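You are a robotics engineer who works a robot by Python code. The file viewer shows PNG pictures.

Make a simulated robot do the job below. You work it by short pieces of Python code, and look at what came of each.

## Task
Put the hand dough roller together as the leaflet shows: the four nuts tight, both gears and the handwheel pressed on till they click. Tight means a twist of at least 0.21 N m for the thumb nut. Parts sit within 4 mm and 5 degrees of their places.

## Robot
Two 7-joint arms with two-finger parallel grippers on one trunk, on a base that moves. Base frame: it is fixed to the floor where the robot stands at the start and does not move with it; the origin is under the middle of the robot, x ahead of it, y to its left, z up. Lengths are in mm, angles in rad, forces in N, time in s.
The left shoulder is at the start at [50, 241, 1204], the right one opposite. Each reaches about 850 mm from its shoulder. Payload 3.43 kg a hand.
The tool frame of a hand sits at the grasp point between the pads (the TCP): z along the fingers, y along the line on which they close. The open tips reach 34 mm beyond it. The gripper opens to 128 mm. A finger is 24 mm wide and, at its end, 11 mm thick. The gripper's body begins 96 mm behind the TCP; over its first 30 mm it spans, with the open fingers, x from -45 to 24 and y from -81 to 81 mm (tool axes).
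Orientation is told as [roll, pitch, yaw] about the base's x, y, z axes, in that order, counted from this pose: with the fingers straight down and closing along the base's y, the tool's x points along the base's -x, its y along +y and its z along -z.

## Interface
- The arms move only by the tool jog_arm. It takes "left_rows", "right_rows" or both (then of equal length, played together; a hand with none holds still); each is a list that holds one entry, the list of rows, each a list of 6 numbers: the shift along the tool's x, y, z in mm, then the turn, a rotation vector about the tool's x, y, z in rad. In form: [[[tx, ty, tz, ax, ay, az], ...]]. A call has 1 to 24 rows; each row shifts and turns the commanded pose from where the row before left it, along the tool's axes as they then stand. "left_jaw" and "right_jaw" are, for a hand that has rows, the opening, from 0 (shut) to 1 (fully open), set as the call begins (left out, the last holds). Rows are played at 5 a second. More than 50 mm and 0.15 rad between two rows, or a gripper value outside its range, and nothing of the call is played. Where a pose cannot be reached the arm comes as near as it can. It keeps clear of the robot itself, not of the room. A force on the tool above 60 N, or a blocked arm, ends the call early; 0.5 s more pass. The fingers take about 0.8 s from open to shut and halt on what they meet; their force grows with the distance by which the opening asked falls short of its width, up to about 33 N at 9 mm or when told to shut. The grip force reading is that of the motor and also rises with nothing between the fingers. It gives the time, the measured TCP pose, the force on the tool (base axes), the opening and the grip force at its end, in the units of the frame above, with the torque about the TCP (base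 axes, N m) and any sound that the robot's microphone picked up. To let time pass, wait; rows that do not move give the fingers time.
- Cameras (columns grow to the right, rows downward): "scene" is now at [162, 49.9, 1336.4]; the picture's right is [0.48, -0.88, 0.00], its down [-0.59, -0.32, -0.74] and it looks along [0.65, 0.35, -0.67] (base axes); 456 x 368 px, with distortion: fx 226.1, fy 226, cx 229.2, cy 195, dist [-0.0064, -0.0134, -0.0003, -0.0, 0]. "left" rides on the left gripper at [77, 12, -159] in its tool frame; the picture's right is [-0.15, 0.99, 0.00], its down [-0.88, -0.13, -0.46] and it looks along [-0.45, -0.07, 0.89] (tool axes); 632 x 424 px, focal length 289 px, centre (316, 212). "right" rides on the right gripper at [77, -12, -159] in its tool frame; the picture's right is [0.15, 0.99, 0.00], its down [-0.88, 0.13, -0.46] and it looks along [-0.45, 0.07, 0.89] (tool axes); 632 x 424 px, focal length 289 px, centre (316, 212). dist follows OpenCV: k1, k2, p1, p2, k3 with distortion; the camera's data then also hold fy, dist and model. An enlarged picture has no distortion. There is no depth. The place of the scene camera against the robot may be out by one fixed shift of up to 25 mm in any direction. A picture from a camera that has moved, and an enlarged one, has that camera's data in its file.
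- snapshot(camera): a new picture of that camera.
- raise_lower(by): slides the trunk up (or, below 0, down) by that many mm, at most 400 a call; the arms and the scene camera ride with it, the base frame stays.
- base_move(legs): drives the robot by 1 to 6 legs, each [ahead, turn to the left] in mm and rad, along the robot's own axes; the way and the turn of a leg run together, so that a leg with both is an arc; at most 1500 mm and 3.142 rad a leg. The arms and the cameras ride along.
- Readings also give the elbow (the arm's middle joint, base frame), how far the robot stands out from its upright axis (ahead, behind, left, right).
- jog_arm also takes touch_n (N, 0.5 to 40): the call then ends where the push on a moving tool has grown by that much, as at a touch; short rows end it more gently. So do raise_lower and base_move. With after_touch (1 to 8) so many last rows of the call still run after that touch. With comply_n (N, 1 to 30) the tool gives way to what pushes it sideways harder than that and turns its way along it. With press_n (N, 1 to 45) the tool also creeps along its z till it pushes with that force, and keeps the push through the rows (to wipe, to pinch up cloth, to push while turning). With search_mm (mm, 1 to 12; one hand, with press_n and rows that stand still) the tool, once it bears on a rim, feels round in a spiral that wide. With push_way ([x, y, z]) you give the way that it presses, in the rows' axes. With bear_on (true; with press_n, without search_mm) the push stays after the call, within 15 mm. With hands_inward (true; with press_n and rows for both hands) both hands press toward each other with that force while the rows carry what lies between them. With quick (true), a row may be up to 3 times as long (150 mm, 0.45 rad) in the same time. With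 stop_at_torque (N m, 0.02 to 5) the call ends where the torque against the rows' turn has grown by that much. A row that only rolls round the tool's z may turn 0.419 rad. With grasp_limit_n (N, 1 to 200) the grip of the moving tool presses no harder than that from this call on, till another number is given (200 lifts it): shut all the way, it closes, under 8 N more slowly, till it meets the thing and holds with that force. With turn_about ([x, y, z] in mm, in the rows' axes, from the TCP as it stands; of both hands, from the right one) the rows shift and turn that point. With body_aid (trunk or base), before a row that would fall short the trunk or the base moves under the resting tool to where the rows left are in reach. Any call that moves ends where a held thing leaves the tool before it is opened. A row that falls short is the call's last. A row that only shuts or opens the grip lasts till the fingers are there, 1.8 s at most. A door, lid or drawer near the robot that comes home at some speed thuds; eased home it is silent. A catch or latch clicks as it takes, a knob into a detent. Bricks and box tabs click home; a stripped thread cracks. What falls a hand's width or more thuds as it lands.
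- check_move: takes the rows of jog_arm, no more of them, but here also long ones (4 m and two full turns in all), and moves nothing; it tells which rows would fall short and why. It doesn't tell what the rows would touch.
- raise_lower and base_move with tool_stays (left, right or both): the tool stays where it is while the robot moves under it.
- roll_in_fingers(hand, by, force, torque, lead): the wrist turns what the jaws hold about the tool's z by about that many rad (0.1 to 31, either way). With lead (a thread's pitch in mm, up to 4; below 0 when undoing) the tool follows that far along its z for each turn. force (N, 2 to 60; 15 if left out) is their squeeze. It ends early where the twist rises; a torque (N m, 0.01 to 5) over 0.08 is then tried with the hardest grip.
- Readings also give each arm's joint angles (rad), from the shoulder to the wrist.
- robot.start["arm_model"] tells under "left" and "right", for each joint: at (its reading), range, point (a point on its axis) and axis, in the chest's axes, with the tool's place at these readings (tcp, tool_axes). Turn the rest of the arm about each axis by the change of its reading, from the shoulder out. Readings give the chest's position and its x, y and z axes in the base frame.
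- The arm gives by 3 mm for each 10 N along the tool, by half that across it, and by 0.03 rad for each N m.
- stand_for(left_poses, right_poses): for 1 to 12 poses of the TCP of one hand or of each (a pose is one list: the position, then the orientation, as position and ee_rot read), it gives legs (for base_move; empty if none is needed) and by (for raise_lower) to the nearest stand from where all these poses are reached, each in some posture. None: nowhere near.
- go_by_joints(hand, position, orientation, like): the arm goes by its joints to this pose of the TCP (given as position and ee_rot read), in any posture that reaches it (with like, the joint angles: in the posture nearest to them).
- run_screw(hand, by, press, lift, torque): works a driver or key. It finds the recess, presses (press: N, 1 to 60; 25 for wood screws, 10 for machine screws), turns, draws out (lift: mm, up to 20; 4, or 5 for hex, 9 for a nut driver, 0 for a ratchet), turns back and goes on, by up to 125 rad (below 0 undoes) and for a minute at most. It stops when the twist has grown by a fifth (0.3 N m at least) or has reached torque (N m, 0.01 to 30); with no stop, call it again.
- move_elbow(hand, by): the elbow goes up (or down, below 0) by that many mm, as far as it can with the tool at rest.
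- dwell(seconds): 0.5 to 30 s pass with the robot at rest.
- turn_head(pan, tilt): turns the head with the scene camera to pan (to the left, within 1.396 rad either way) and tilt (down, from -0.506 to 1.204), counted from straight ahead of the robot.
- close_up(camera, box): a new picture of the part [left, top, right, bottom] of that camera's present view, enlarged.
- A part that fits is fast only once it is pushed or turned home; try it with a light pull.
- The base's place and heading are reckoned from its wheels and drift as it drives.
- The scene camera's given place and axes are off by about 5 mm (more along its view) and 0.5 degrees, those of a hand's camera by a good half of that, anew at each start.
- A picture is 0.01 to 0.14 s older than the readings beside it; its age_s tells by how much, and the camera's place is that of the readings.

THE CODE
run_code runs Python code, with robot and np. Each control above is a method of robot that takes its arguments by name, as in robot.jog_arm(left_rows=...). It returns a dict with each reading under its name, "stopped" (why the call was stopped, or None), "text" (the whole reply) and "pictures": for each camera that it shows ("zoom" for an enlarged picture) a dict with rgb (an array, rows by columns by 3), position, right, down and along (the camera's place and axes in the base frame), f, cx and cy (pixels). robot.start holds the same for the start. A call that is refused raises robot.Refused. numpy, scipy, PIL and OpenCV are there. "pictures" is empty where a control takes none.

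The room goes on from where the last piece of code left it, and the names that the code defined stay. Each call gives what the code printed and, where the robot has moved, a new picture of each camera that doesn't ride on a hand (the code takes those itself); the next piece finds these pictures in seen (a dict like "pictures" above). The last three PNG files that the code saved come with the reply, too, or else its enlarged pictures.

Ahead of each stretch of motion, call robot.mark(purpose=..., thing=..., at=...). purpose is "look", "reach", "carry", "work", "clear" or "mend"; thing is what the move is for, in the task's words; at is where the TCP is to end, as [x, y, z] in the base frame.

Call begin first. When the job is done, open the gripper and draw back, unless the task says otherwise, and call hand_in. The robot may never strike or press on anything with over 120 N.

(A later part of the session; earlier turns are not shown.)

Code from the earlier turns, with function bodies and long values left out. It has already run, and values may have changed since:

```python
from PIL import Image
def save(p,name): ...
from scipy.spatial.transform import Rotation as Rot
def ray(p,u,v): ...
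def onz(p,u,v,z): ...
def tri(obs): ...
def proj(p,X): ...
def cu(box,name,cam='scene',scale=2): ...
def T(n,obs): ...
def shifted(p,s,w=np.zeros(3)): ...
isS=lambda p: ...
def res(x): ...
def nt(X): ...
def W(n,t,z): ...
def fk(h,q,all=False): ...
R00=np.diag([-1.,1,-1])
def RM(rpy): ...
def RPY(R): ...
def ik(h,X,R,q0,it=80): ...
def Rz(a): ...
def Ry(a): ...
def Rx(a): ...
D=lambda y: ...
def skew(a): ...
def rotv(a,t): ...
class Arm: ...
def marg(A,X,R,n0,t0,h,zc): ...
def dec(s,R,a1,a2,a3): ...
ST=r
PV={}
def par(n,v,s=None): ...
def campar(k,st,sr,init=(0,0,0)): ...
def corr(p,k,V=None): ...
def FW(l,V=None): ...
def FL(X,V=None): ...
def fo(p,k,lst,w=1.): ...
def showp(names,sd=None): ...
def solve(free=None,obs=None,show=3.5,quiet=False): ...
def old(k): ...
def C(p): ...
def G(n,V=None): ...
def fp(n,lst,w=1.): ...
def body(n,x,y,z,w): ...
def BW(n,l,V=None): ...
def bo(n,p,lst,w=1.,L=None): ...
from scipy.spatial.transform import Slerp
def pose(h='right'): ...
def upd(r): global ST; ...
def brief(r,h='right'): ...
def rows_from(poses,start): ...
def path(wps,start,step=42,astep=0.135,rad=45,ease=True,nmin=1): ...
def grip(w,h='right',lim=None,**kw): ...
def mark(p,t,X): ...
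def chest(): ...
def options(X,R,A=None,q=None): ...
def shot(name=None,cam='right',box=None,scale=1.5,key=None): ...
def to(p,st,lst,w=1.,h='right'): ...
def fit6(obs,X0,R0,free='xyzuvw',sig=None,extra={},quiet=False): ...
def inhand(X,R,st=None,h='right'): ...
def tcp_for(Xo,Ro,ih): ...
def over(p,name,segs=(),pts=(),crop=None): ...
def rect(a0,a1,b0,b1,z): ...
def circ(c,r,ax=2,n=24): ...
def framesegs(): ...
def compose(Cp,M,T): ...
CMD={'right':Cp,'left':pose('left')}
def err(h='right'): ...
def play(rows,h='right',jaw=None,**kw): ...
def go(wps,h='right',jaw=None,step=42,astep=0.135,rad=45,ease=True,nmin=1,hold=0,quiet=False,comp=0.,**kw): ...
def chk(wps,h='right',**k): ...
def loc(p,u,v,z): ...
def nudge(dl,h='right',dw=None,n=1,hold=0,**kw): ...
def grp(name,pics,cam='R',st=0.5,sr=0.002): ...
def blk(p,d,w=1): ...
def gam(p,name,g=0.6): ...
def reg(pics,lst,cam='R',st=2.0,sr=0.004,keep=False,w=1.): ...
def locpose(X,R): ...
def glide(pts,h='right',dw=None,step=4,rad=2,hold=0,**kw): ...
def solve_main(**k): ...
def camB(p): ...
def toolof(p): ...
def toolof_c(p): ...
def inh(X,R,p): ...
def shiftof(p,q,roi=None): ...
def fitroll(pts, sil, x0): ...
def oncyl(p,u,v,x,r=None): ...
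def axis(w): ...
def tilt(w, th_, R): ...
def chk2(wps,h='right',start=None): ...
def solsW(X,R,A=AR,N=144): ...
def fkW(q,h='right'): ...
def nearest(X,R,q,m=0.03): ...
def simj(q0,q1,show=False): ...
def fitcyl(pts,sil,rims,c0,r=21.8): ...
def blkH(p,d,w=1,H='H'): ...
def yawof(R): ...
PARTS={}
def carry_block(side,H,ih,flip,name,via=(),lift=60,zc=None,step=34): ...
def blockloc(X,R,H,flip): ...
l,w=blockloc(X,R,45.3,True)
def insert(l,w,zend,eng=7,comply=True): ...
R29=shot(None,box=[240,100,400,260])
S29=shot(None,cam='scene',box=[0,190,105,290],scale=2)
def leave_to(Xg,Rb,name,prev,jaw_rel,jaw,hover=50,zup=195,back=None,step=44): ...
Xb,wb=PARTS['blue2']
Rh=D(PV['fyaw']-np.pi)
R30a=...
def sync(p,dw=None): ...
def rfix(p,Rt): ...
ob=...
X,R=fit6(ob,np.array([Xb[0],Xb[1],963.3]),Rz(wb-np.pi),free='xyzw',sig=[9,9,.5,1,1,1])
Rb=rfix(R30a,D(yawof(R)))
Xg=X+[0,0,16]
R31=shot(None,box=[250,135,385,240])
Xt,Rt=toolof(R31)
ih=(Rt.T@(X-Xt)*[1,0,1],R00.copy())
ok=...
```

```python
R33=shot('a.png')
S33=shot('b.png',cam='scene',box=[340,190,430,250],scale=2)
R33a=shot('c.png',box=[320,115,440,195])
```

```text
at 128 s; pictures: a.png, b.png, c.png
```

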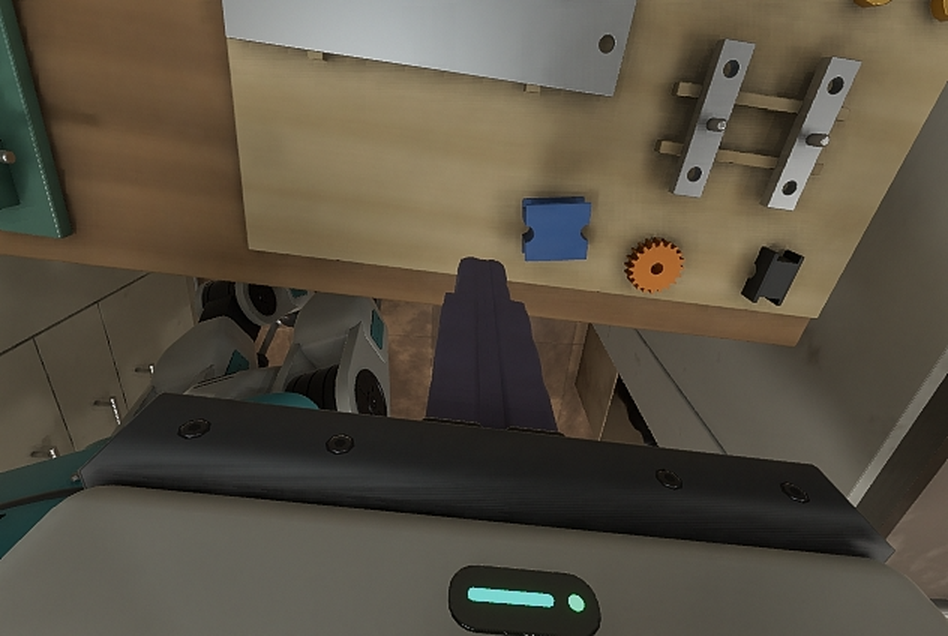

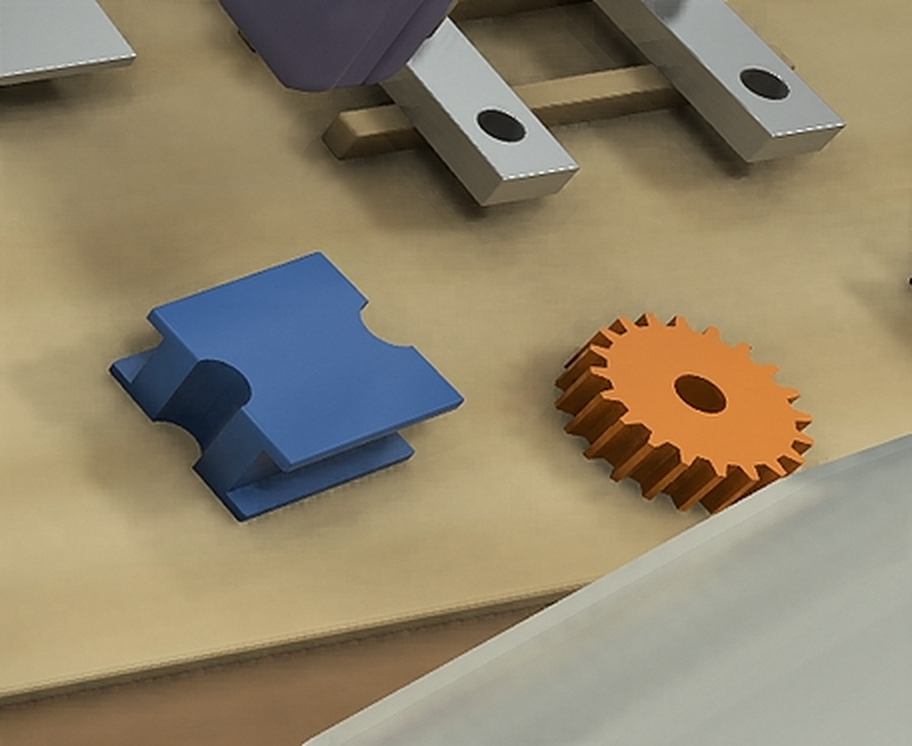

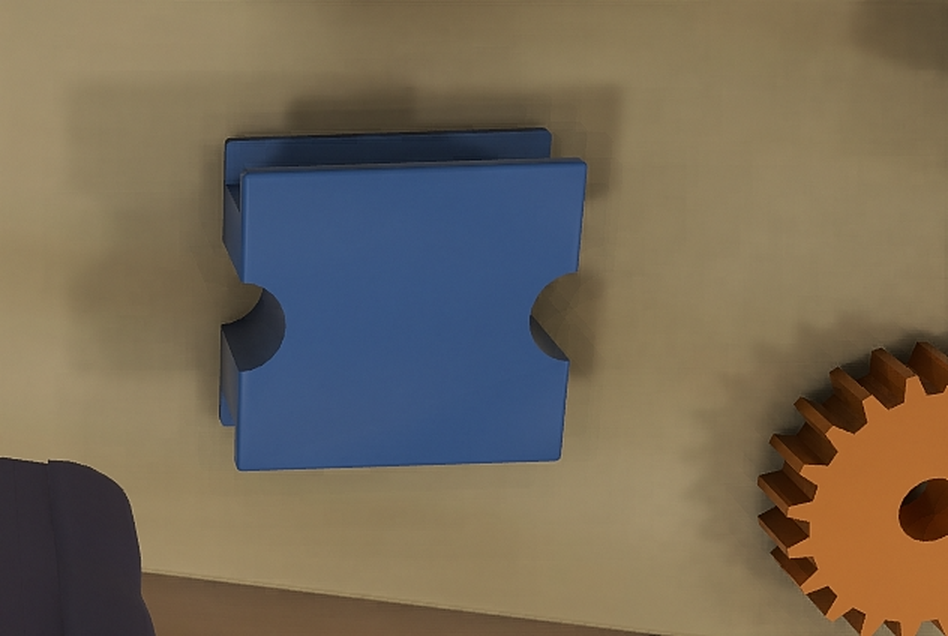

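```python
ob=[(R33a,'bL,HB/2,0',243,171),(R33a,'bL,-HB/2,0',587,159),(R33a,'-bL,-HB/2,0',560,461),(R33a,'-bL,HB/2,0',237,471),(R33a,'bL,HB/2,-23.6',225,139),(R33a,'bL,-HB/2,-23.6',551,127),
    (S33,'bL,HB/2,0',155,308,.5),(S33,'bL,-HB/2,0',321,251,.5),(S33,'-bL,-HB/2,0',465,400,.5),(S33,'-bL,HB/2,0',289,469,.5)]
X,R=fit6(ob,np.array([555,120,941.6]),Rz(0.45),free='xyzw',sig=[9,9,1,1,1,1]); print(X,yawof(R),FL(X))
Xl,wl=X,yawof(R); Rl=Rz(wl)
def tool_lean(w,lean,camleft=True):
    # fingers close along the w direction; lean>0: wrist to the left
    R=D(w-np.pi/2) if camleft else D(w+np.pi/2)
    return Rot.from_rotvec(-lean*np.array([np.cos(w),np.sin(w),0])).as_matrix()@R
for cl in (True,False):
  for lean in (0.785,0.6,0.45):
    R1_=tool_lean(wl,lean,cl); R2_=tool_lean(wl,lean-np.pi/2,cl)
    P=Xl-[0,0,6]
    print(cl,lean,R1_[:,2],options(P-R1_[:,2]*22,R1_)); print('     ',R2_[:,2],options(P+[0,0,15]-R2_[:,2]*22,R2_))
```

```text
fit rms 2.77 d [ 5.09 -5.69 -0.83] [0.0, 0.0, 0.034] {} sd [0.116, 0.12, 0.376, 0.003]
  off ('bL,HB/2,0', 243, 171) [3.21 4.  ]
  off ('bL,-HB/2,0', 587, 159) [-0.78  4.66]
  off ('bL,-HB/2,-23.6', 551, 127) [-6.98  1.11]
  off ('-bL,HB/2,0', 289, 469) [-0.5  -4.88]
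[562.06 117.09 940.77] 0.48426893574068586 [   0.01 -506.99   16.93]
True 0.785 [ 0.33 -0.63 -0.71] none
      [-0.33  0.63 -0.71] near [2.02, 2.27, -1.92, 1.74, -1.07, 1.76, -1.69] best 0.52 [2.31, 0.72, 1.95, 1.74, -2.34, -1.49, -0.13]
True 0.6 [ 0.26 -0.5  -0.83] none
      [-0.38  0.73 -0.56] near [2.2, 2.29, -2.02, 1.58, -1.02, 1.89, -1.73] best 0.53 [0.66, 2.03, -1.58, 1.58, -0.17, 1.39, -2.44]
True 0.45 [ 0.2  -0.38 -0.9 ] none
      [-0.42  0.8  -0.43] near [2.2, 2.26, -2.12, 1.45, -0.89, 1.9, -1.83] best 0.47 [0.69, 1.93, -1.68, 1.45, -0.07, 1.54, -2.51]
False 0.785 [ 0.33 -0.63 -0.71] none
      [-0.33  0.63 -0.71] near [1.27, 2.16, -1.72, 1.74, -0.68, 1.4, 1.16] best 0.57 [2.39, 0.74, 1.95, 1.74, 0.74, 1.44, -0.08]
False 0.6 [ 0.26 -0.5  -0.83] none
      [-0.38  0.73 -0.56] near [1.31, 2.08, -1.85, 1.58, -0.51, 1.5, 1.0] best 0.53 [0.66, 2.03, -1.58, 1.58, -0.17, 1.39, 0.71]
False 0.45 [ 0.2  -0.38 -0.9 ] none
      [-0.42  0.8  -0.43] near [1.34, 2.0, -1.98, 1.45, -0.37, 1.59, 0.88] best 0.47 [0.53, 1.93, -1.6, 1.45, -0.01, 1.53, 0.57]
at 128 s; pictures: none, as the robot has not moved
```

```python
Xl=Xl.copy(); Xl[2]=941.6
Rg=tool_lean(wl,-0.785,False); tipc=Xl+Rl@np.array([0,8,-13.]); Xg=tipc-Rg[:,2]*34
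# block frame (upright sense): origin top centre, z = -y(lying), x = x
Rblk=Rl@np.array([[1,0,0],[0,0,1.],[0,-1,0]]).T; print(np.linalg.det(Rblk))
Cblk=Xl-[0,0,11.8]
ihm=(Rg.T@(Cblk-Xg),Rg.T@Rblk)
Cend=FW([18,-335,0]); Cend[2]=918+22.65; Rend=Rz(PV['fyaw'])
sl=Slerp([0,1],Rot.from_matrix([Rblk,Rend]))
def bp(s,pos): return tcp_for(pos,sl(s).as_matrix(),ihm)
def L(a,b,z): return FW([a,b,z])
zb=Cblk[2]-PV['fz']
turn=[bp(0.02,L(2,-505,zb+30)),bp(0.3,L(22,-470,zb+52)),bp(0.6,L(28,-410,zb+52)),bp(0.9,L(22,-350,zb+42)),bp(1,Cend+[0,0,12])]
appr=[(np.array([560,90,1075.]),tool_lean(wl+0.6,-0.35,False)),(Xg-Rg[:,2]*55,Rg)]
for X_,R_ in appr+[(Xg,Rg)]+turn: print(FL(X_),options(X_,R_))
Xe,Re=bp(1,Cend)
Rh=D(PV['fyaw']-np.pi); Xg2=Cend+[0,0,22.65+16]
after=[(Xe-Re[:,2]*55,Re),(Xg2+[0,0,50],Rh),(Xg2,Rh),(FW([10,-260,206]),Rh),(FW([0,-110,206]),Rh),(FW([0,-110,112]),Rh)]
chk(appr+[(Xg,Rg)]+turn); print(chk2(appr+[(Xg,Rg)]+turn+[(Xe,Re)]+after))
for X_,R_ in after: print(FL(X_),options(X_,R_))
```

```text
1.0
[  -9.84 -532.31  151.16] near [1.21, 2.17, -1.11, 1.98, -1.0, 1.78, 1.15] best 0.53 [2.33, 0.13, 1.69, 1.98, 0.69, 1.41, -0.6]
[  10.31 -560.92   67.72] near [1.33, 2.15, -1.66, 1.6, -0.7, 1.57, 1.15] best 0.47 [2.49, 0.79, 1.87, 1.6, 0.65, 1.53, -0.01]
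[   3.02 -522.74   28.81] near [1.28, 2.14, -1.76, 1.73, -0.68, 1.37, 1.13] best 0.58 [2.39, 0.77, 1.98, 1.73, 0.73, 1.41, -0.07]
[   4.89 -520.03   59.3 ] near [1.28, 2.18, -1.64, 1.78, -0.71, 1.42, 1.23] best 0.55 [2.4, 0.67, 1.91, 1.78, 0.75, 1.45, -0.08]
[  23.42 -473.77   85.58] near [1.13, 2.15, -1.25, 2.15, -1.08, 1.34, 1.86] best 0.37 [1.9, 0.02, 1.67, 2.15, 1.24, 1.61, -0.2]
[  28.32 -400.88   84.34] near [0.93, 1.63, -0.81, 2.38, -1.49, 1.79, 2.72] best 0.14 [-0.72, 1.51, 0.88, 2.38, -1.52, 1.87, 2.72]
[  21.94 -329.93   67.36] near [1.93, 0.87, -2.08, 2.23, 1.73, -1.87, 0.16] best 0.27 [2.12, 0.78, -2.3, 2.23, 1.8, -1.72, 0.13]
[  18.   -312.15   44.84] near [1.83, 0.67, -2.12, 2.11, -1.39, 1.89, -2.88] best 0.26 [1.98, 0.58, -2.3, 2.11, 1.83, -1.74, 0.23]
27 rows: right hand would fall short: row 22, 23, 24 (row 22: joint 2, 7 at its end (1 is at the shoulder); short by 18.0 mm and 0.122 rad; another posture of the arm reaches the last pose; with body_aid the robot looks for a place from which the rows are in reach)
right hand would fall short: row 7, 8, 9, 10, 11 (row 7: joint 2, 7 at its end (1 is at the shoulder); short by 21.0 mm and 0.14 rad; another posture of the arm reaches t
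[  18.   -273.24   71.72] near [1.91, 0.54, -2.11, 2.02, -1.25, 1.89, -2.89] best 0.26 [2.04, 0.45, -2.27, 2.02, 1.97, -1.75, 0.2]
[  18.   -335.    105.46] near [1.06, 1.49, -0.8, 2.41, -1.4, 1.77, 1.39] best 0.10 [2.64, 1.48, -2.43, 2.41, -1.36, 1.65, 1.37]
[  18.   -335.     55.46] near [1.33, 1.53, -1.3, 2.44, -1.55, 1.6, 1.37] best 0.08 [2.24, 1.52, -2.23, 2.44, -1.54, 1.56, 1.37]
[  10. -260.  206.] near [1.9, 1.12, -1.33, 2.23, -1.11, 1.89, 1.67] best 0.28 [2.65, 1.05, -2.19, 2.23, -0.97, 1.58, 1.48]
[   0. -110.  206.] near [1.75, 0.58, -1.24, 1.95, -1.26, 1.9, 1.91] best 0.56 [2.38, 0.56, -1.98, 1.95, -0.92, 1.41, 1.66]
[   0. -110.  112.] near [1.48, 0.61, -1.25, 2.07, -1.51, 1.84, 1.92] best 0.45 [2.23, 0.54, -2.08, 2.07, -1.12, 1.22, 1.76]
at 128 s; pictures: scene
```

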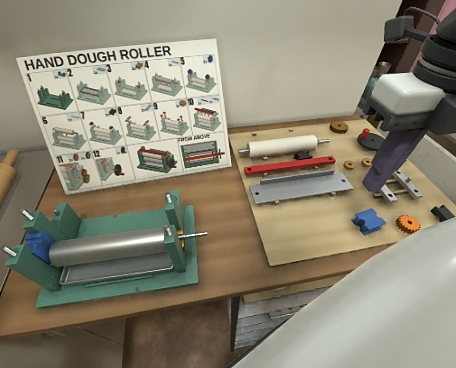

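```python
Rg2=Rg@Rz(-np.pi+1e-4); print((Rg2@ihm[1]).round(2))
Xup=Xg+[0,0,32]
roll=[(Xup,Rg),(Xup,Rg@Rz(-1.57)),(Xup,Rg2)]
Cst=Cblk.copy(); Cst[2]=918+22.65; Xe=Cst-Rg2@ihm[0]; print(Xe,Xg)
Rb=D(wl-np.pi); Xg2=Cst+[0,0,22.65+16]
after=[(Xe-Rg2[:,2]*45,Rg2),(Xg2+[0,0,50],Rb),(Xg2,Rb),(Xg2+[0,0,40],Rb),(FW([10,-260,206]),Rh),(FW([0,-110,206]),Rh),(FW([0,-110,112]),Rh)]
t=chk2(appr+[(Xg,Rg)]+roll+[(Xe,Rg2)]+after); print(t)
if 'every row' in t:
    mark('mend','second blue spacer block',Xg)
    r=go(appr,jaw=60,step=30,rad=40)
    R34=shot('a.png',box=[200,90,440,250]); S34=shot('b.png',cam='scene',box=[330,160,456,260],scale=2)
```

```text
[[-0.89  0.47 -0.  ]
 [-0.47 -0.89  0.  ]
 [ 0.    0.    1.  ]]
[572.69  96.88 956.7 ] [569.52 102.9  952.65]
every row is in reach
t 130.6 stop: None | pos [589.7  69.2 991.4] loc [  12.51 -560.86   67.56] rot [-0.002, -0.782, 2.051] F [-0.3, -0.2, -0.7] M [-0.01, 0.0, 0.0] w 60.3 gf 0.1
   q [1.211, 2.15, -1.627, 1.6, -0.639, 1.524, 1.101] elbow [384.6, -107.1, 1262.9] base [99.6, 327.4, 0.757] chest [99.0, 328.3, 1208.1]
   >> right joints allow a turn about the tool's z of: [3.142, -4.363]
   miss(loc) [ 2.2   0.07 -0.16] [-0.003, -0.002, -0.005]
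at 131 s; pictures: scene, a.png, b.png
```

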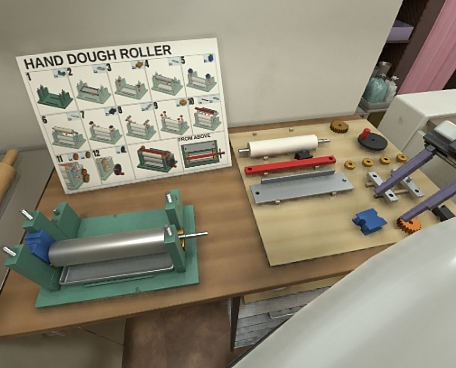

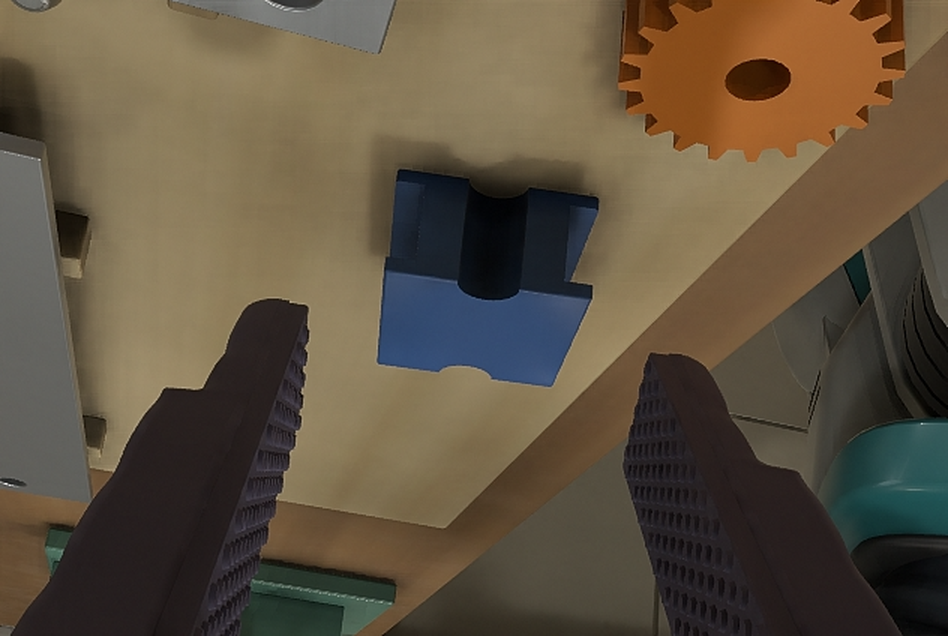

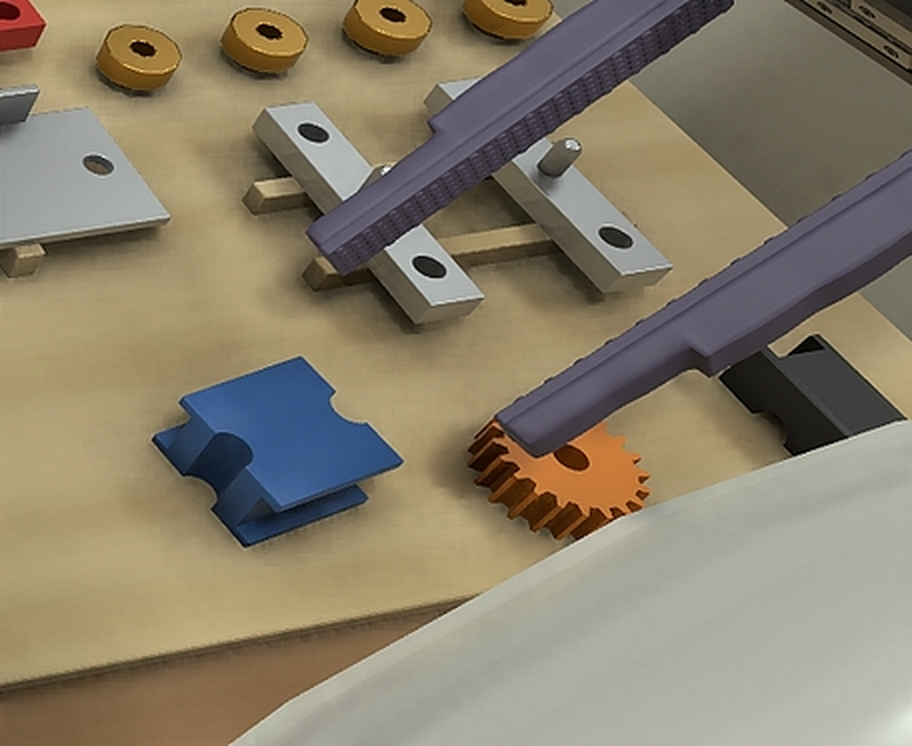

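```python
ob=[(R34,'bL,-HB/2,0',385,269),(R34,'-bL,-HB/2,0',592,297),(R34,'bL,HB/2,0',376,364),(R34,'-bL,HB/2,0',553,387),(R34,'bL,-HB/2,-23.6',398,169),(R34,'-bL,-HB/2,-23.6',599,197)]
X,R=fit6(ob,Xl,Rl,free='xyzw',sig=[9,9,1,1,1,1]); print(X,yawof(R))
Xl,wl=X,yawof(R); Rl=Rz(wl)
sync(R34)
Rg=tool_lean(wl,-0.785,False); tipc=Xl+Rl@np.array([0,8,-12.5]); Xg=tipc-Rg[:,2]*34
Rgc=rfix(R34,Rg)
r=go([(Xg-Rg[:,2]*30,Rgc),(Xg,Rgc)],step=18,rad=8)
r=grip(0)
R35=shot('a.png',box=[220,100,420,240]); S35=shot('b.png',cam='scene',box=[340,180,430,250],scale=2)
```

```text
fit rms 1.07 d [-2.92 -0.4   0.25] [0.0, 0.0, 0.001] {} sd [0.129, 0.72, 0.393, 0.005]
[559.65 115.38 941.85] 0.48533609460303434
t 132.0 stop: None | pos [568.3 100.6 953.7] loc [   1.18 -524.58   29.86] rot [0.0, -0.785, 2.061] F [0.3, 0.7, 0.0] M [0.01, 0.01, -0.01] w 60.3 gf 0.0
   q [1.237, 2.142, -1.742, 1.731, -0.665, 1.363, 1.108] elbow [384.6, -108.8, 1254.0] base [99.6, 327.4, 0.757] chest [99.0, 328.3, 1208.1]
   >> right joints allow a turn about the tool's z of: [3.316, -4.538]
   miss(loc) [ 0.94 -0.91  0.3 ] [-0.002, -0.001, -0.0]
t 133.2 stop: None | pos [568.1 100.6 953.6] loc [   0.99 -524.53   29.76] rot [0.0, -0.785, 2.061] F [-0.5, 0.1, 0.4] M [0.01, 0.01, 0.01] w 41.1 gf 32.8
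   q [1.237, 2.142, -1.742, 1.733, -0.663, 1.363, 1.108] elbow [384.6, -108.8, 1254.0] base [99.6, 327.4, 0.757] chest [99.0, 328.3, 1208.1]
   >> right joints allow a turn about the tool's z of: [3.316, -4.538]
at 133 s; pictures: scene, a.png, b.png
```

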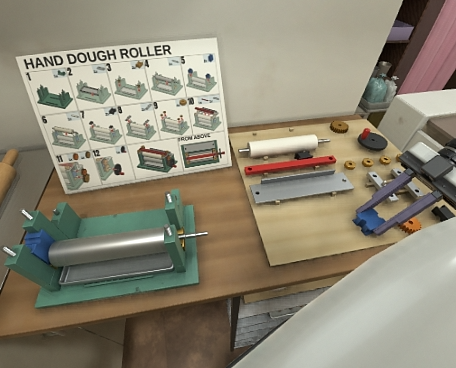

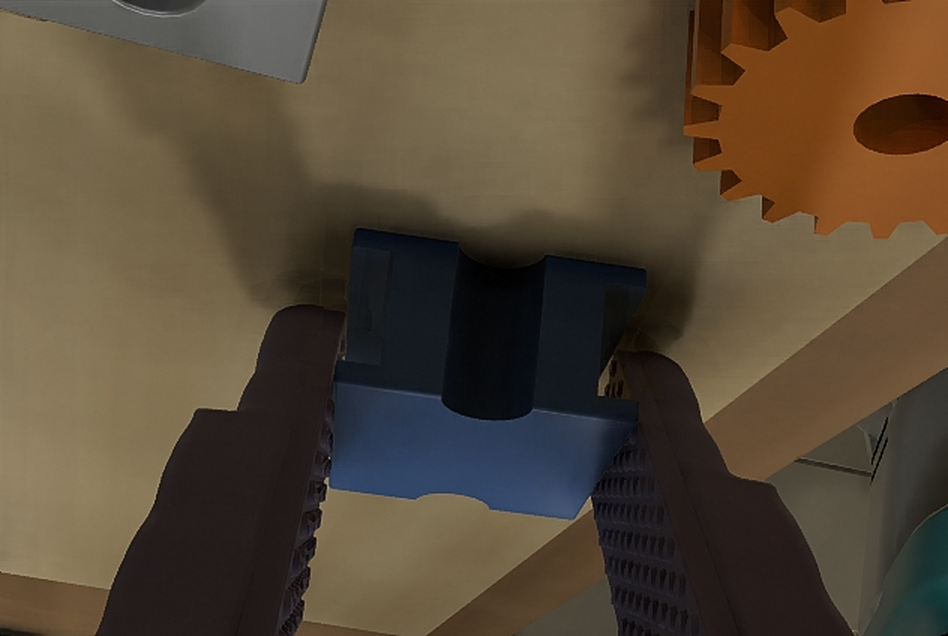

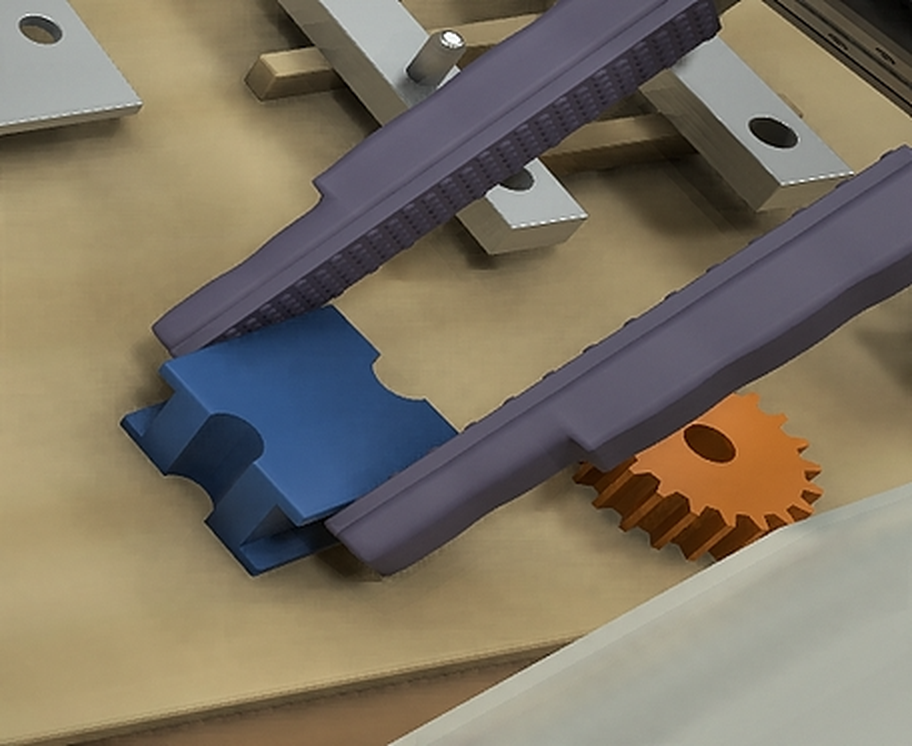

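```python
Xc,Rc=CMD['right']
up=Rc.T@np.array([0,0,14.])
wts=np.array([.5,1,1,1,1,1,1,1,1,1,.6]); wts=wts/wts.sum()*np.pi
rows=[[*map(float,up),0,0,0]]*2+[[0,0,0,0,0,float(-w)] for w in wts]
r=play(rows); brief(r)
R36=shot('a.png',box=[220,100,420,240]); S36=shot('b.png',cam='scene',box=[340,170,430,245],scale=2)
print(shiftof(R35,R36,(340,380,620,510)))
```

```text
t 136.4 stop: None | pos [569.5 100.2 979.6] loc [   2.22 -525.32   55.76] rot [-0.007, 0.784, -1.084] F [-0.1, -1.0, -0.3] M [-0.03, -0.01, 0.02] w 41.1 gf 33.0
   q [1.915, 2.248, -1.859, 1.744, -1.009, 1.735, -1.702] elbow [359.1, -110.0, 1148.7] base [99.6, 327.4, 0.757] chest [99.0, 329.1, 1211.1]
   >> right joints allow a turn about the tool's z of: [6.283, -1.396]
((-0.9433207573462994, 5.713426927326957), -0.14053109982376727)
at 136 s; pictures: scene, a.png, b.png
```

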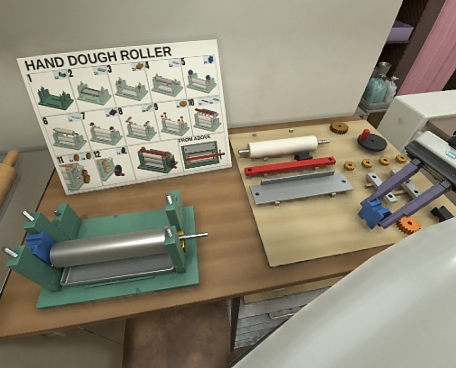

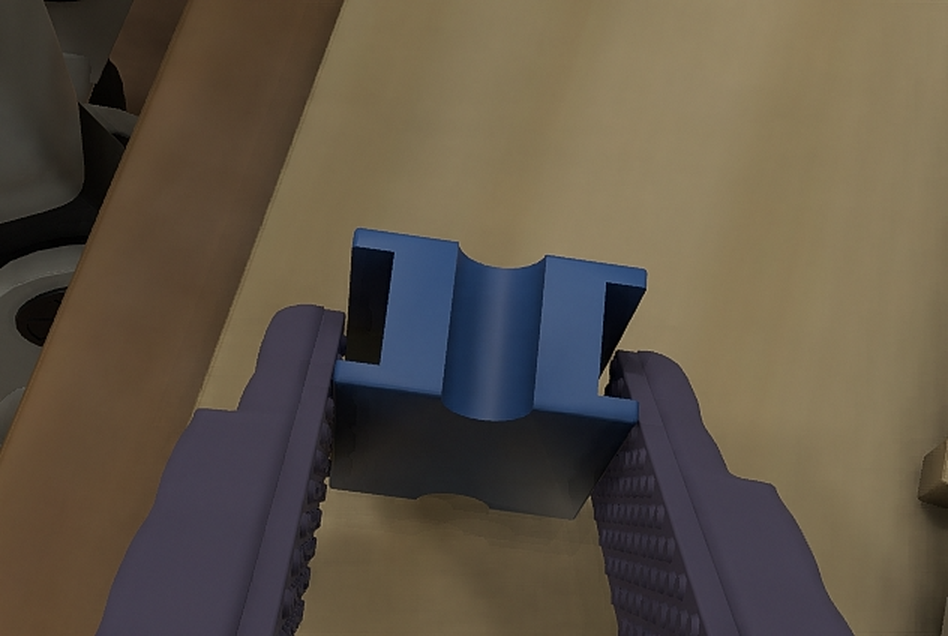

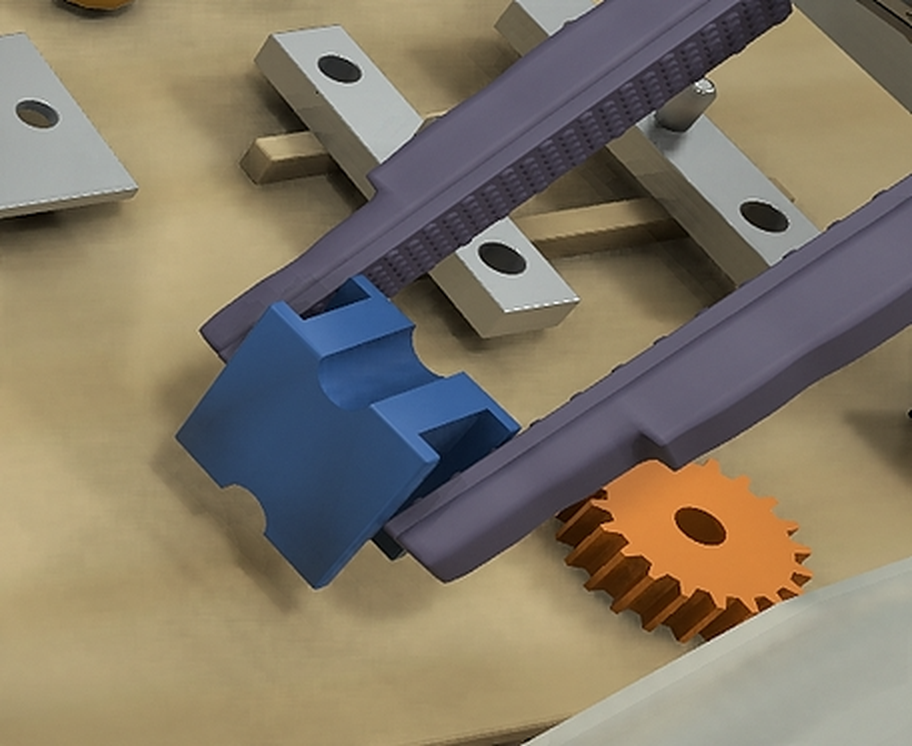

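```python
r=glide([(0,0,-30)],step=4,touch_n=3.5)
Xt,Rt=toolof(R35); ihm=Rt.T@(Xl-[0,0,11.8]-Xt)
Xc,Rc=CMD['right']; Cst=Xc+Rc@ihm; print('centre',Cst)
if abs(Cst[2]-940.6)<4:
    r=grip(62)
    Rb=D(wl-np.pi); Xg2=np.array([Cst[0],Cst[1],963.5+16])
    wp=[(Xc-Rc[:,2]*42+[0,0,12],Rc),(Xg2+[4,-8,58],tool_lean(wl-0.5,-0.45,True)),(Xg2+[0,0,45],Rb)]
    r=go(wp[:1],step=22,quiet=True,ease=False)
    r=go(wp[1:],jaw=44,step=25,rad=20)
    R37=shot('a.png',box=[255,115,385,215])
```

```text
t 138.5 stop: stopped in row 8 (right hand): the force on the tool changed by as much as was asked; the commanded pose now lies on the row's line, as far along as the tool got | pos [569.  101.  957.5] loc [   1.97 -524.41   33.66] rot [-0.006, 0.784, -1.084] F [0.3, -0.1, 0.7] M [0.06, 0.01, -0.01] w 41.1 gf 32.8
   q [1.916, 2.248, -1.929, 1.726, -1.028, 1.686, -1.752] elbow [353.5, -110.5, 1145.5] base [99.6, 327.4, 0.757] chest [98.8, 329.1, 1211.0]
   >> right joints allow a turn about the tool's z of: [6.283, -1.396]
   >> stopped in row 8 (right hand): the force on the tool changed by as much as was asked; the commanded pose now lies on the row's line, as far along as the tool got
   moved(loc) [ -0.25   0.91 -22.1 ] [0.0, -0.001, -0.001] F loc [ 0.26 -0.18  0.7 ] M loc [ 0.06 -0.01 -0.01]
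centre [557.39 121.92 942.15]
t 139.0 stop: None | pos [569.  101.  957.5] loc [   1.97 -524.41   33.66] rot [-0.006, 0.784, -1.084] F [0.0, -0.4, 0.5] M [-0.01, -0.02, 0.02] w 61.9 gf 0.1
   q [1.916, 2.248, -1.929, 1.726, -1.028, 1.686, -1.752] elbow [353.5, -110.5, 1145.5] base [99.6, 327.4, 0.757] chest [98.9, 329.1, 1211.1]
   >> right joints allow a turn about the tool's z of: [6.283, -1.396]
t 143.5 stop: None | pos [ 558.3  121.1 1025. ] loc [  -2.41 -502.06  101.16] rot [-0.004, 0.005, -2.657] F [0.2, 0.1, -0.3] M [0.05, 0.03, -0.03] w 44.6 gf 0.0
   q [1.148, 2.246, -1.117, 2.358, -1.306, 1.463, 0.433] elbow [358.7, -105.1, 1286.9] base [99.6, 327.4, 0.757] chest [99.6, 328.7, 1203.9]
   >> right joints allow a turn about the tool's z of: [2.793, -3.491]
   miss(loc) [ 0.63 -1.05  0.5 ] [0.005, -0.004, -0.001]
at 144 s; pictures: scene, a.png
```

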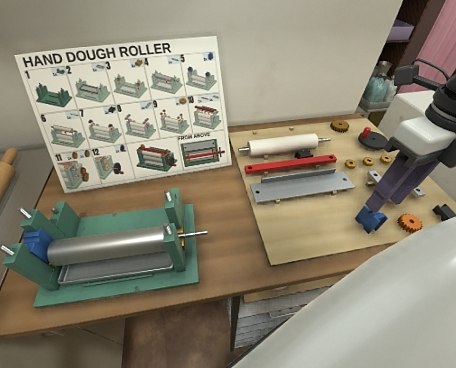

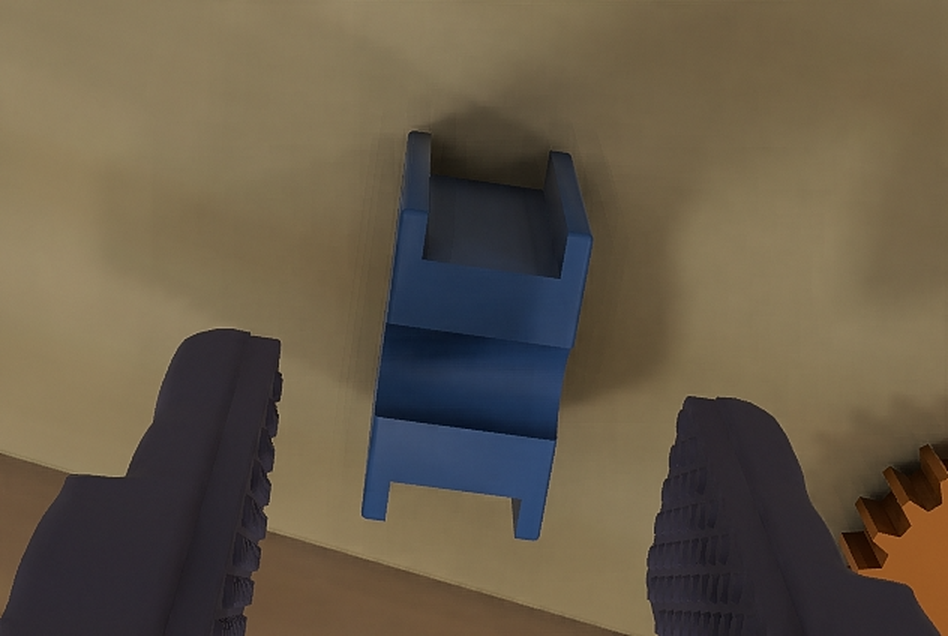

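```python
ob=blkH(R37,dict(FRo=(401,207),FRi=(428,211),FLi=(567,233),FLo=(594,237),cFR=(422,259),cFL=(560,279),BRo=(360,517),BRi=(385,521),BLi=(513,538),BLo=(539,541),cBR=(390,481),cBL=(521,499),FRd=(409,130),FLd=(570,153)),H='HB')
X,R=fit6(ob,np.array([Cst[0],Cst[1],963.3]),Rz(wl-np.pi),free='xyzw',sig=[9,9,.5,1,1,1]); print(X,yawof(R))
sync(R37)
Rb=rfix(R37,D(yawof(R))); Xg=X+[0,0,15]
mark('mend','second blue spacer block',Xg)
r=go([(Xg+[0,0,26],Rb),(Xg,Rb)],step=20,rad=8)
r=grip(0)
R38=shot(None,box=[250,135,385,240])
Xt,Rt=toolof(R38); ih=(Rt.T@(X-Xt)*[1,0,1],R00.copy()); print(ih[0])
def carry_low(Xh,Rh,name,Xend,lift=22,a=25,step=26,rise_b=-225,top=22,extra=()):
    X0,R0_=CMD['right']; l0=FL(X0); y0=yawof(R0_@R00); yh=yawof(Rh@R00); dy=(yh-y0+np.pi)%(2*np.pi)-np.pi
    zt=FL(Xh)[2]+top; z1=l0[2]+lift
    wp=[(X0+[0,0,lift],R0_)]+list(extra)+[(FW([a,-375,max(z1,FL(extra[-1][0])[2] if extra else 0)]),D(y0+dy*0.6)),(FW([a*0.4,rise_b-35,z1+20]),D(y0+dy*0.9)),(FW([FL(Xh)[0],rise_b+25,zt]),Rh),(Xh+[0,0,top],Rh),(Xh,Rh)]
    r=chk(wp+[(Xend,Rh)],step=step)
    if 'every row' not in r['text']: return False
    mark('carry',name,Xend)
    r=go(wp,rad=[12]+[35]*len(extra)+[50,45,35,11],step=step)
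    return not r['stopped']
Rfr=Rz(PV['fyaw']-np.pi)
Xh,Rh=tcp_for(FW([0,-PV['sb'],PV['zp']+9+45.3]),Rfr,ih)
if 22<ST['right_width']<25:
  ok=carry_low(Xh,Rh,'second blue spacer block',Xh-[0,0,73])
  if ok:
    R32a=shot(None,box=[270,95,385,175]); gam(R32a,'a.png')
    R32b=shot(None,box=[255,145,380,255]); gam(R32b,'b.png')
    S32=shot(None,cam='scene',box=[125,160,210,255],scale=2); gam(S32,'c.png',.7)
```

```text
fit rms 0.91 d [0.05 1.96 0.64] [0.0, 0.0, -0.003] {} sd [0.117, 0.044, 0.331, 0.002]
[558.26 120.16 963.94] -2.6597279438272157
t 144.7 stop: None | pos [557.4 121.9 978.6] loc [  -3.04 -501.03   54.76] rot [0.001, -0.004, -2.659] F [-0.7, 0.4, -0.6] M [-0.02, -0.04, -0.02] w 44.6 gf 0.2
   q [1.11, 2.211, -1.258, 2.375, -1.428, 1.339, 0.466] elbow [369.4, -102.7, 1285.1] base [99.6, 327.4, 0.757] chest [100.5, 328.0, 1202.3]
   >> right joints allow a turn about the tool's z of: [2.618, -3.491]
   miss(loc) [-0.32  1.91 -0.34] [0.002, -0.001, -0.0]
t 145.5 stop: None | pos [557.5 121.7 978.7] loc [  -3.   -501.25   54.86] rot [0.001, -0.002, -2.659] F [0.3, -1.0, -0.6] M [-0.03, 0.02, 0.03] w 23.2 gf 32.9
   q [1.112, 2.211, -1.258, 2.375, -1.428, 1.339, 0.466] elbow [369.4, -102.7, 1285.1] base [99.6, 327.4, 0.757] chest [100.5, 328.0, 1202.3]
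   >> right joints allow a turn about the tool's z of: [2.618, -3.491]
[ 1.87  0.   15.11]
23 rows: every row is in reach
t 147.3 stop: stopped in row 7 (right hand): the held thing left the tool; the commanded pose is now the measured one | pos [547.9 232.3 999.8] loc [  20.03 -392.65   75.96] rot [-0.001, 0.001, -2.754] F [0.3, 0.0, 0.3] M [0.01, -0.03, -0.02] w 0.1 gf 25.7
   q [0.998, 1.798, -0.909, 2.419, -1.415, 1.545, 1.033] elbow [480.5, -63.0, 1241.4] base [99.5, 327.3, 0.757] chest [99.3, 328.0, 1201.8]
   >> right joints allow a turn about the tool's z of: [1.92, -4.014]
   >> stopped in row 7 (right hand): the held thing left the tool; the commanded pose is now the measured one
   miss(loc) [  21.9  -282.69 -105.11] [0.001, -0.001, 0.092]
at 147 s; pictures: scene, 295_zoom.png
```

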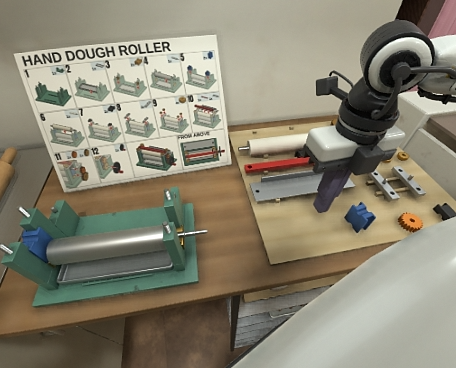

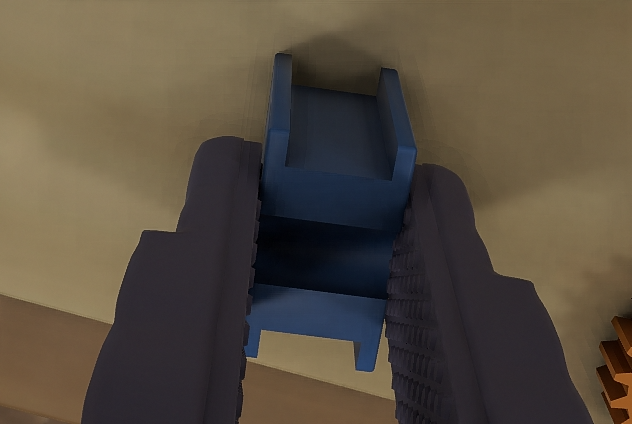

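```python
R39=shot('a.png')
S39=shot('b.png',cam='scene',box=[325,185,400,246],scale=2)
R39a=shot('c.png',box=[370,110,520,210])
```

```text
at 147 s; pictures: a.png, b.png, c.png
```

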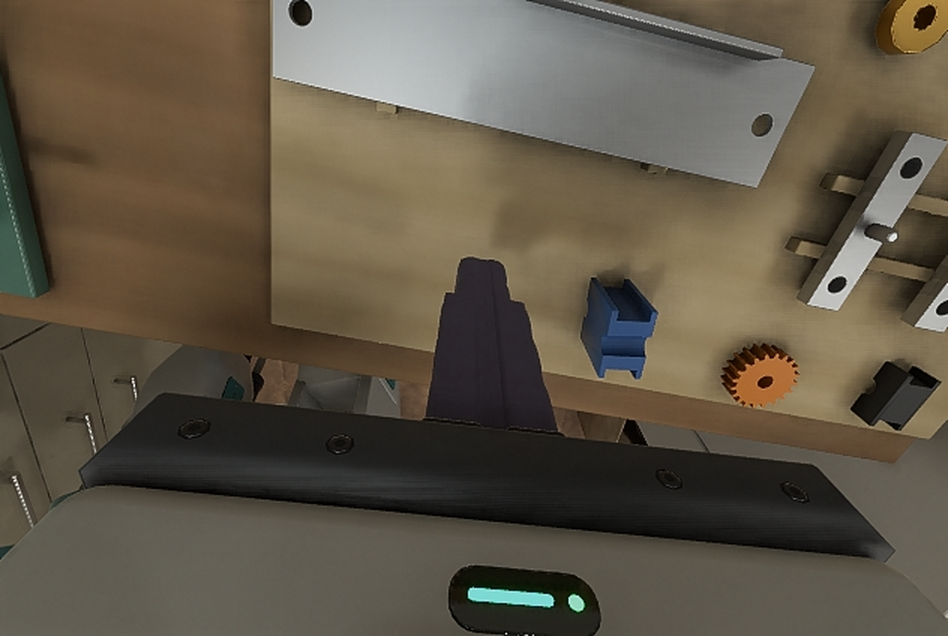

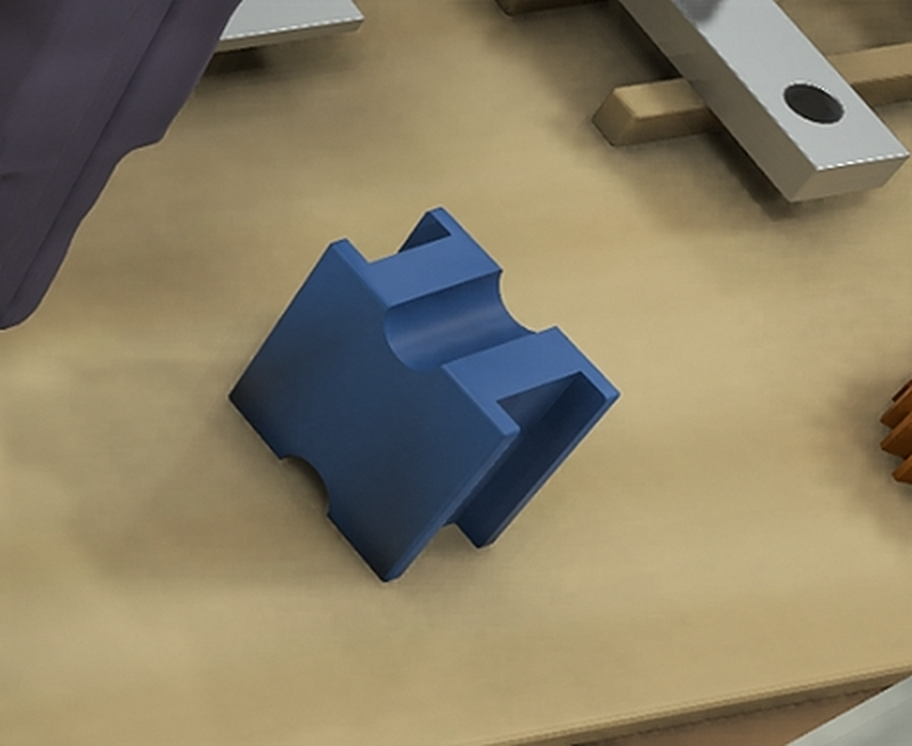

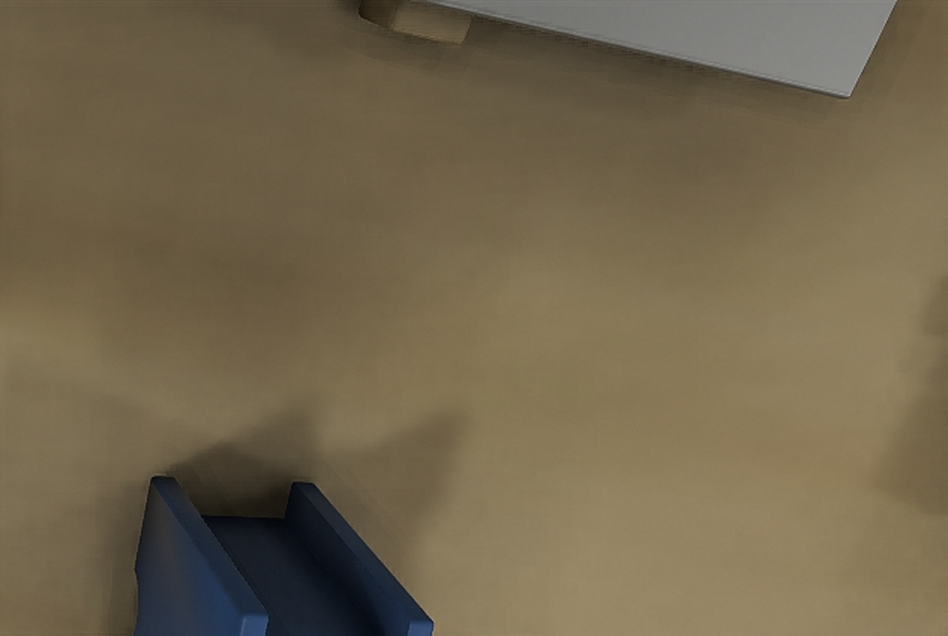

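```python
R39b=shot(None,box=[370,175,475,260])
ob=blkH(R39,dict(FRo=(609,311),FLo=(658,314),BRo=(599,377),BLo=(641,378),FRd=(590,277),FLd=(631,279)),H='HB')+blkH(S39,dict(FRo=(332,240),FLo=(443,207),BRo=(506,436),BLo=(621,395),FRd=(228,398),BRd=(386,583)),.3,H='HB')
X,R=fit6(ob,np.array([548,155,963.5]),Rz(-2.66),free='xyzw',sig=[19,19,.5,1,1,1]); print(X,yawof(R),FL(X))
sync(R39); Rb=rfix(R39,D(yawof(R))); Xg=X+[0,0,14.5]
mark('mend','second blue spacer block',Xg)
Xc,Rc=CMD['right']
r=go([(Xc+[0,0,22],Rc),(Xg+[0,0,40],Rb)],jaw=46,step=22,rad=12,hold=0)
R40=shot('a.png',box=[255,115,385,215])
```

```text
fit rms 1.27 d [-0.41 11.7   0.19] [0.0, 0.0, 0.01] {} sd [0.191, 0.266, 0.315, 0.009]
  off ('-bL,-bW,0', 609, 311) [4.19 0.28]
[553.78 144.82 963.69] -2.650196566444092 [   0.18 -478.05   39.85]
t 148.9 stop: None | pos [ 555.5  145.  1018.2] loc [   1.87 -478.38   94.36] rot [0.003, 0.002, -2.658] F [0.0, 1.1, 0.5] M [0.03, 0.0, 0.0] w 45.9 gf 0.0
   q [1.127, 2.162, -1.084, 2.386, -1.326, 1.47, 0.545] elbow [385.5, -102.5, 1279.4] base [99.6, 327.4, 0.757] chest [100.1, 328.2, 1204.4]
   >> right joints allow a turn about the tool's z of: [2.618, -3.491]
   miss(loc) [ 1.69 -0.33  0.01] [-0.001, -0.003, -0.008]
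at 149 s; pictures: scene, a.png
```

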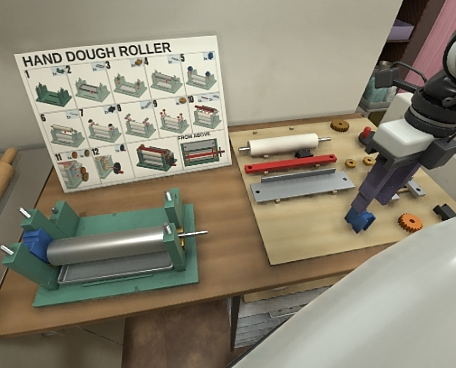

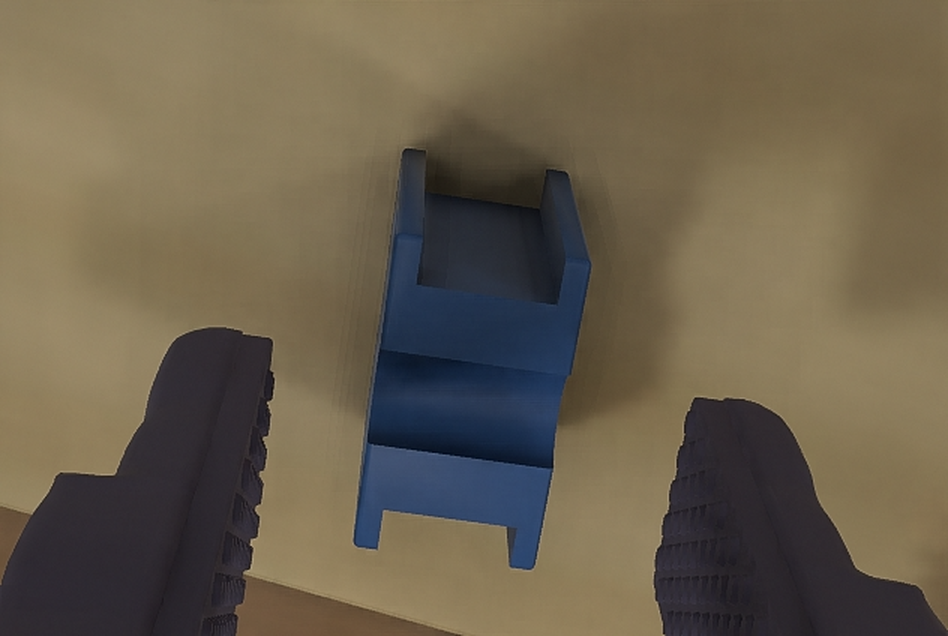

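```python
ob=blkH(R40,dict(FRo=(394,233),FRi=(423,237),FLi=(565,259),FLo=(592,263),cFR=(417,285),cFL=(558,305),BRo=(353,545),BRi=(378,549),BLi=(508,567),BLo=(534,570),cBR=(383,509),cBL=(516,527),FRd=(403,148),FLd=(567,171)),H='HB')
X,R=fit6(ob,X,R,free='xyzw',sig=[9,9,.5,1,1,1]); print(X,yawof(R))
sync(R40)
Rb=rfix(R40,D(yawof(R))); Xg=X+[0,0,14]
r=go([(Xg+[0,0,24],Rb),(Xg,Rb)],step=20,rad=8)
r=grip(0)
R41=shot('a.png',box=[250,135,385,240])
Xt,Rt=toolof(R41); ih=(Rt.T@(X-Xt)*[1,0,1],R00.copy()); print(ih[0])
```

```text
fit rms 0.93 d [-0.42  1.06 -0.34] [0.0, 0.0, -0.013] {} sd [0.112, 0.043, 0.304, 0.002]
[554.65 144.08 963.35] -2.6635300149916668
t 150.0 stop: None | pos [555.4 144.5 977.6] loc [   1.63 -478.83   53.76] rot [0.004, 0.001, -2.658] F [-0.4, -0.3, 0.5] M [0.0, -0.03, -0.03] w 45.9 gf 0.1
   q [1.08, 2.147, -1.218, 2.407, -1.447, 1.337, 0.565] elbow [391.8, -100.8, 1280.9] base [99.6, 327.4, 0.757] chest [100.2, 328.3, 1204.4]
   >> right joints allow a turn about the tool's z of: [2.443, -3.491]
   miss(loc) [0.84 0.18 0.25] [-0.004, -0.003, -0.001]
t 151.0 stop: None | pos [555.4 144.6 977.7] loc [   1.66 -478.73   53.86] rot [0.004, -0.001, -2.66] F [0.3, 0.0, 0.0] M [0.01, 0.01, -0.02] w 23.5 gf 33.2
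   q [1.079, 2.147, -1.216, 2.407, -1.447, 1.335, 0.571] elbow [391.8, -100.8, 1280.9] base [99.6, 327.4, 0.757] chest [100.2, 328.3, 1204.4]
   >> right joints allow a turn about the tool's z of: [2.443, -3.491]
[ 0.28  0.   12.97]
at 151 s; pictures: scene, a.png
```

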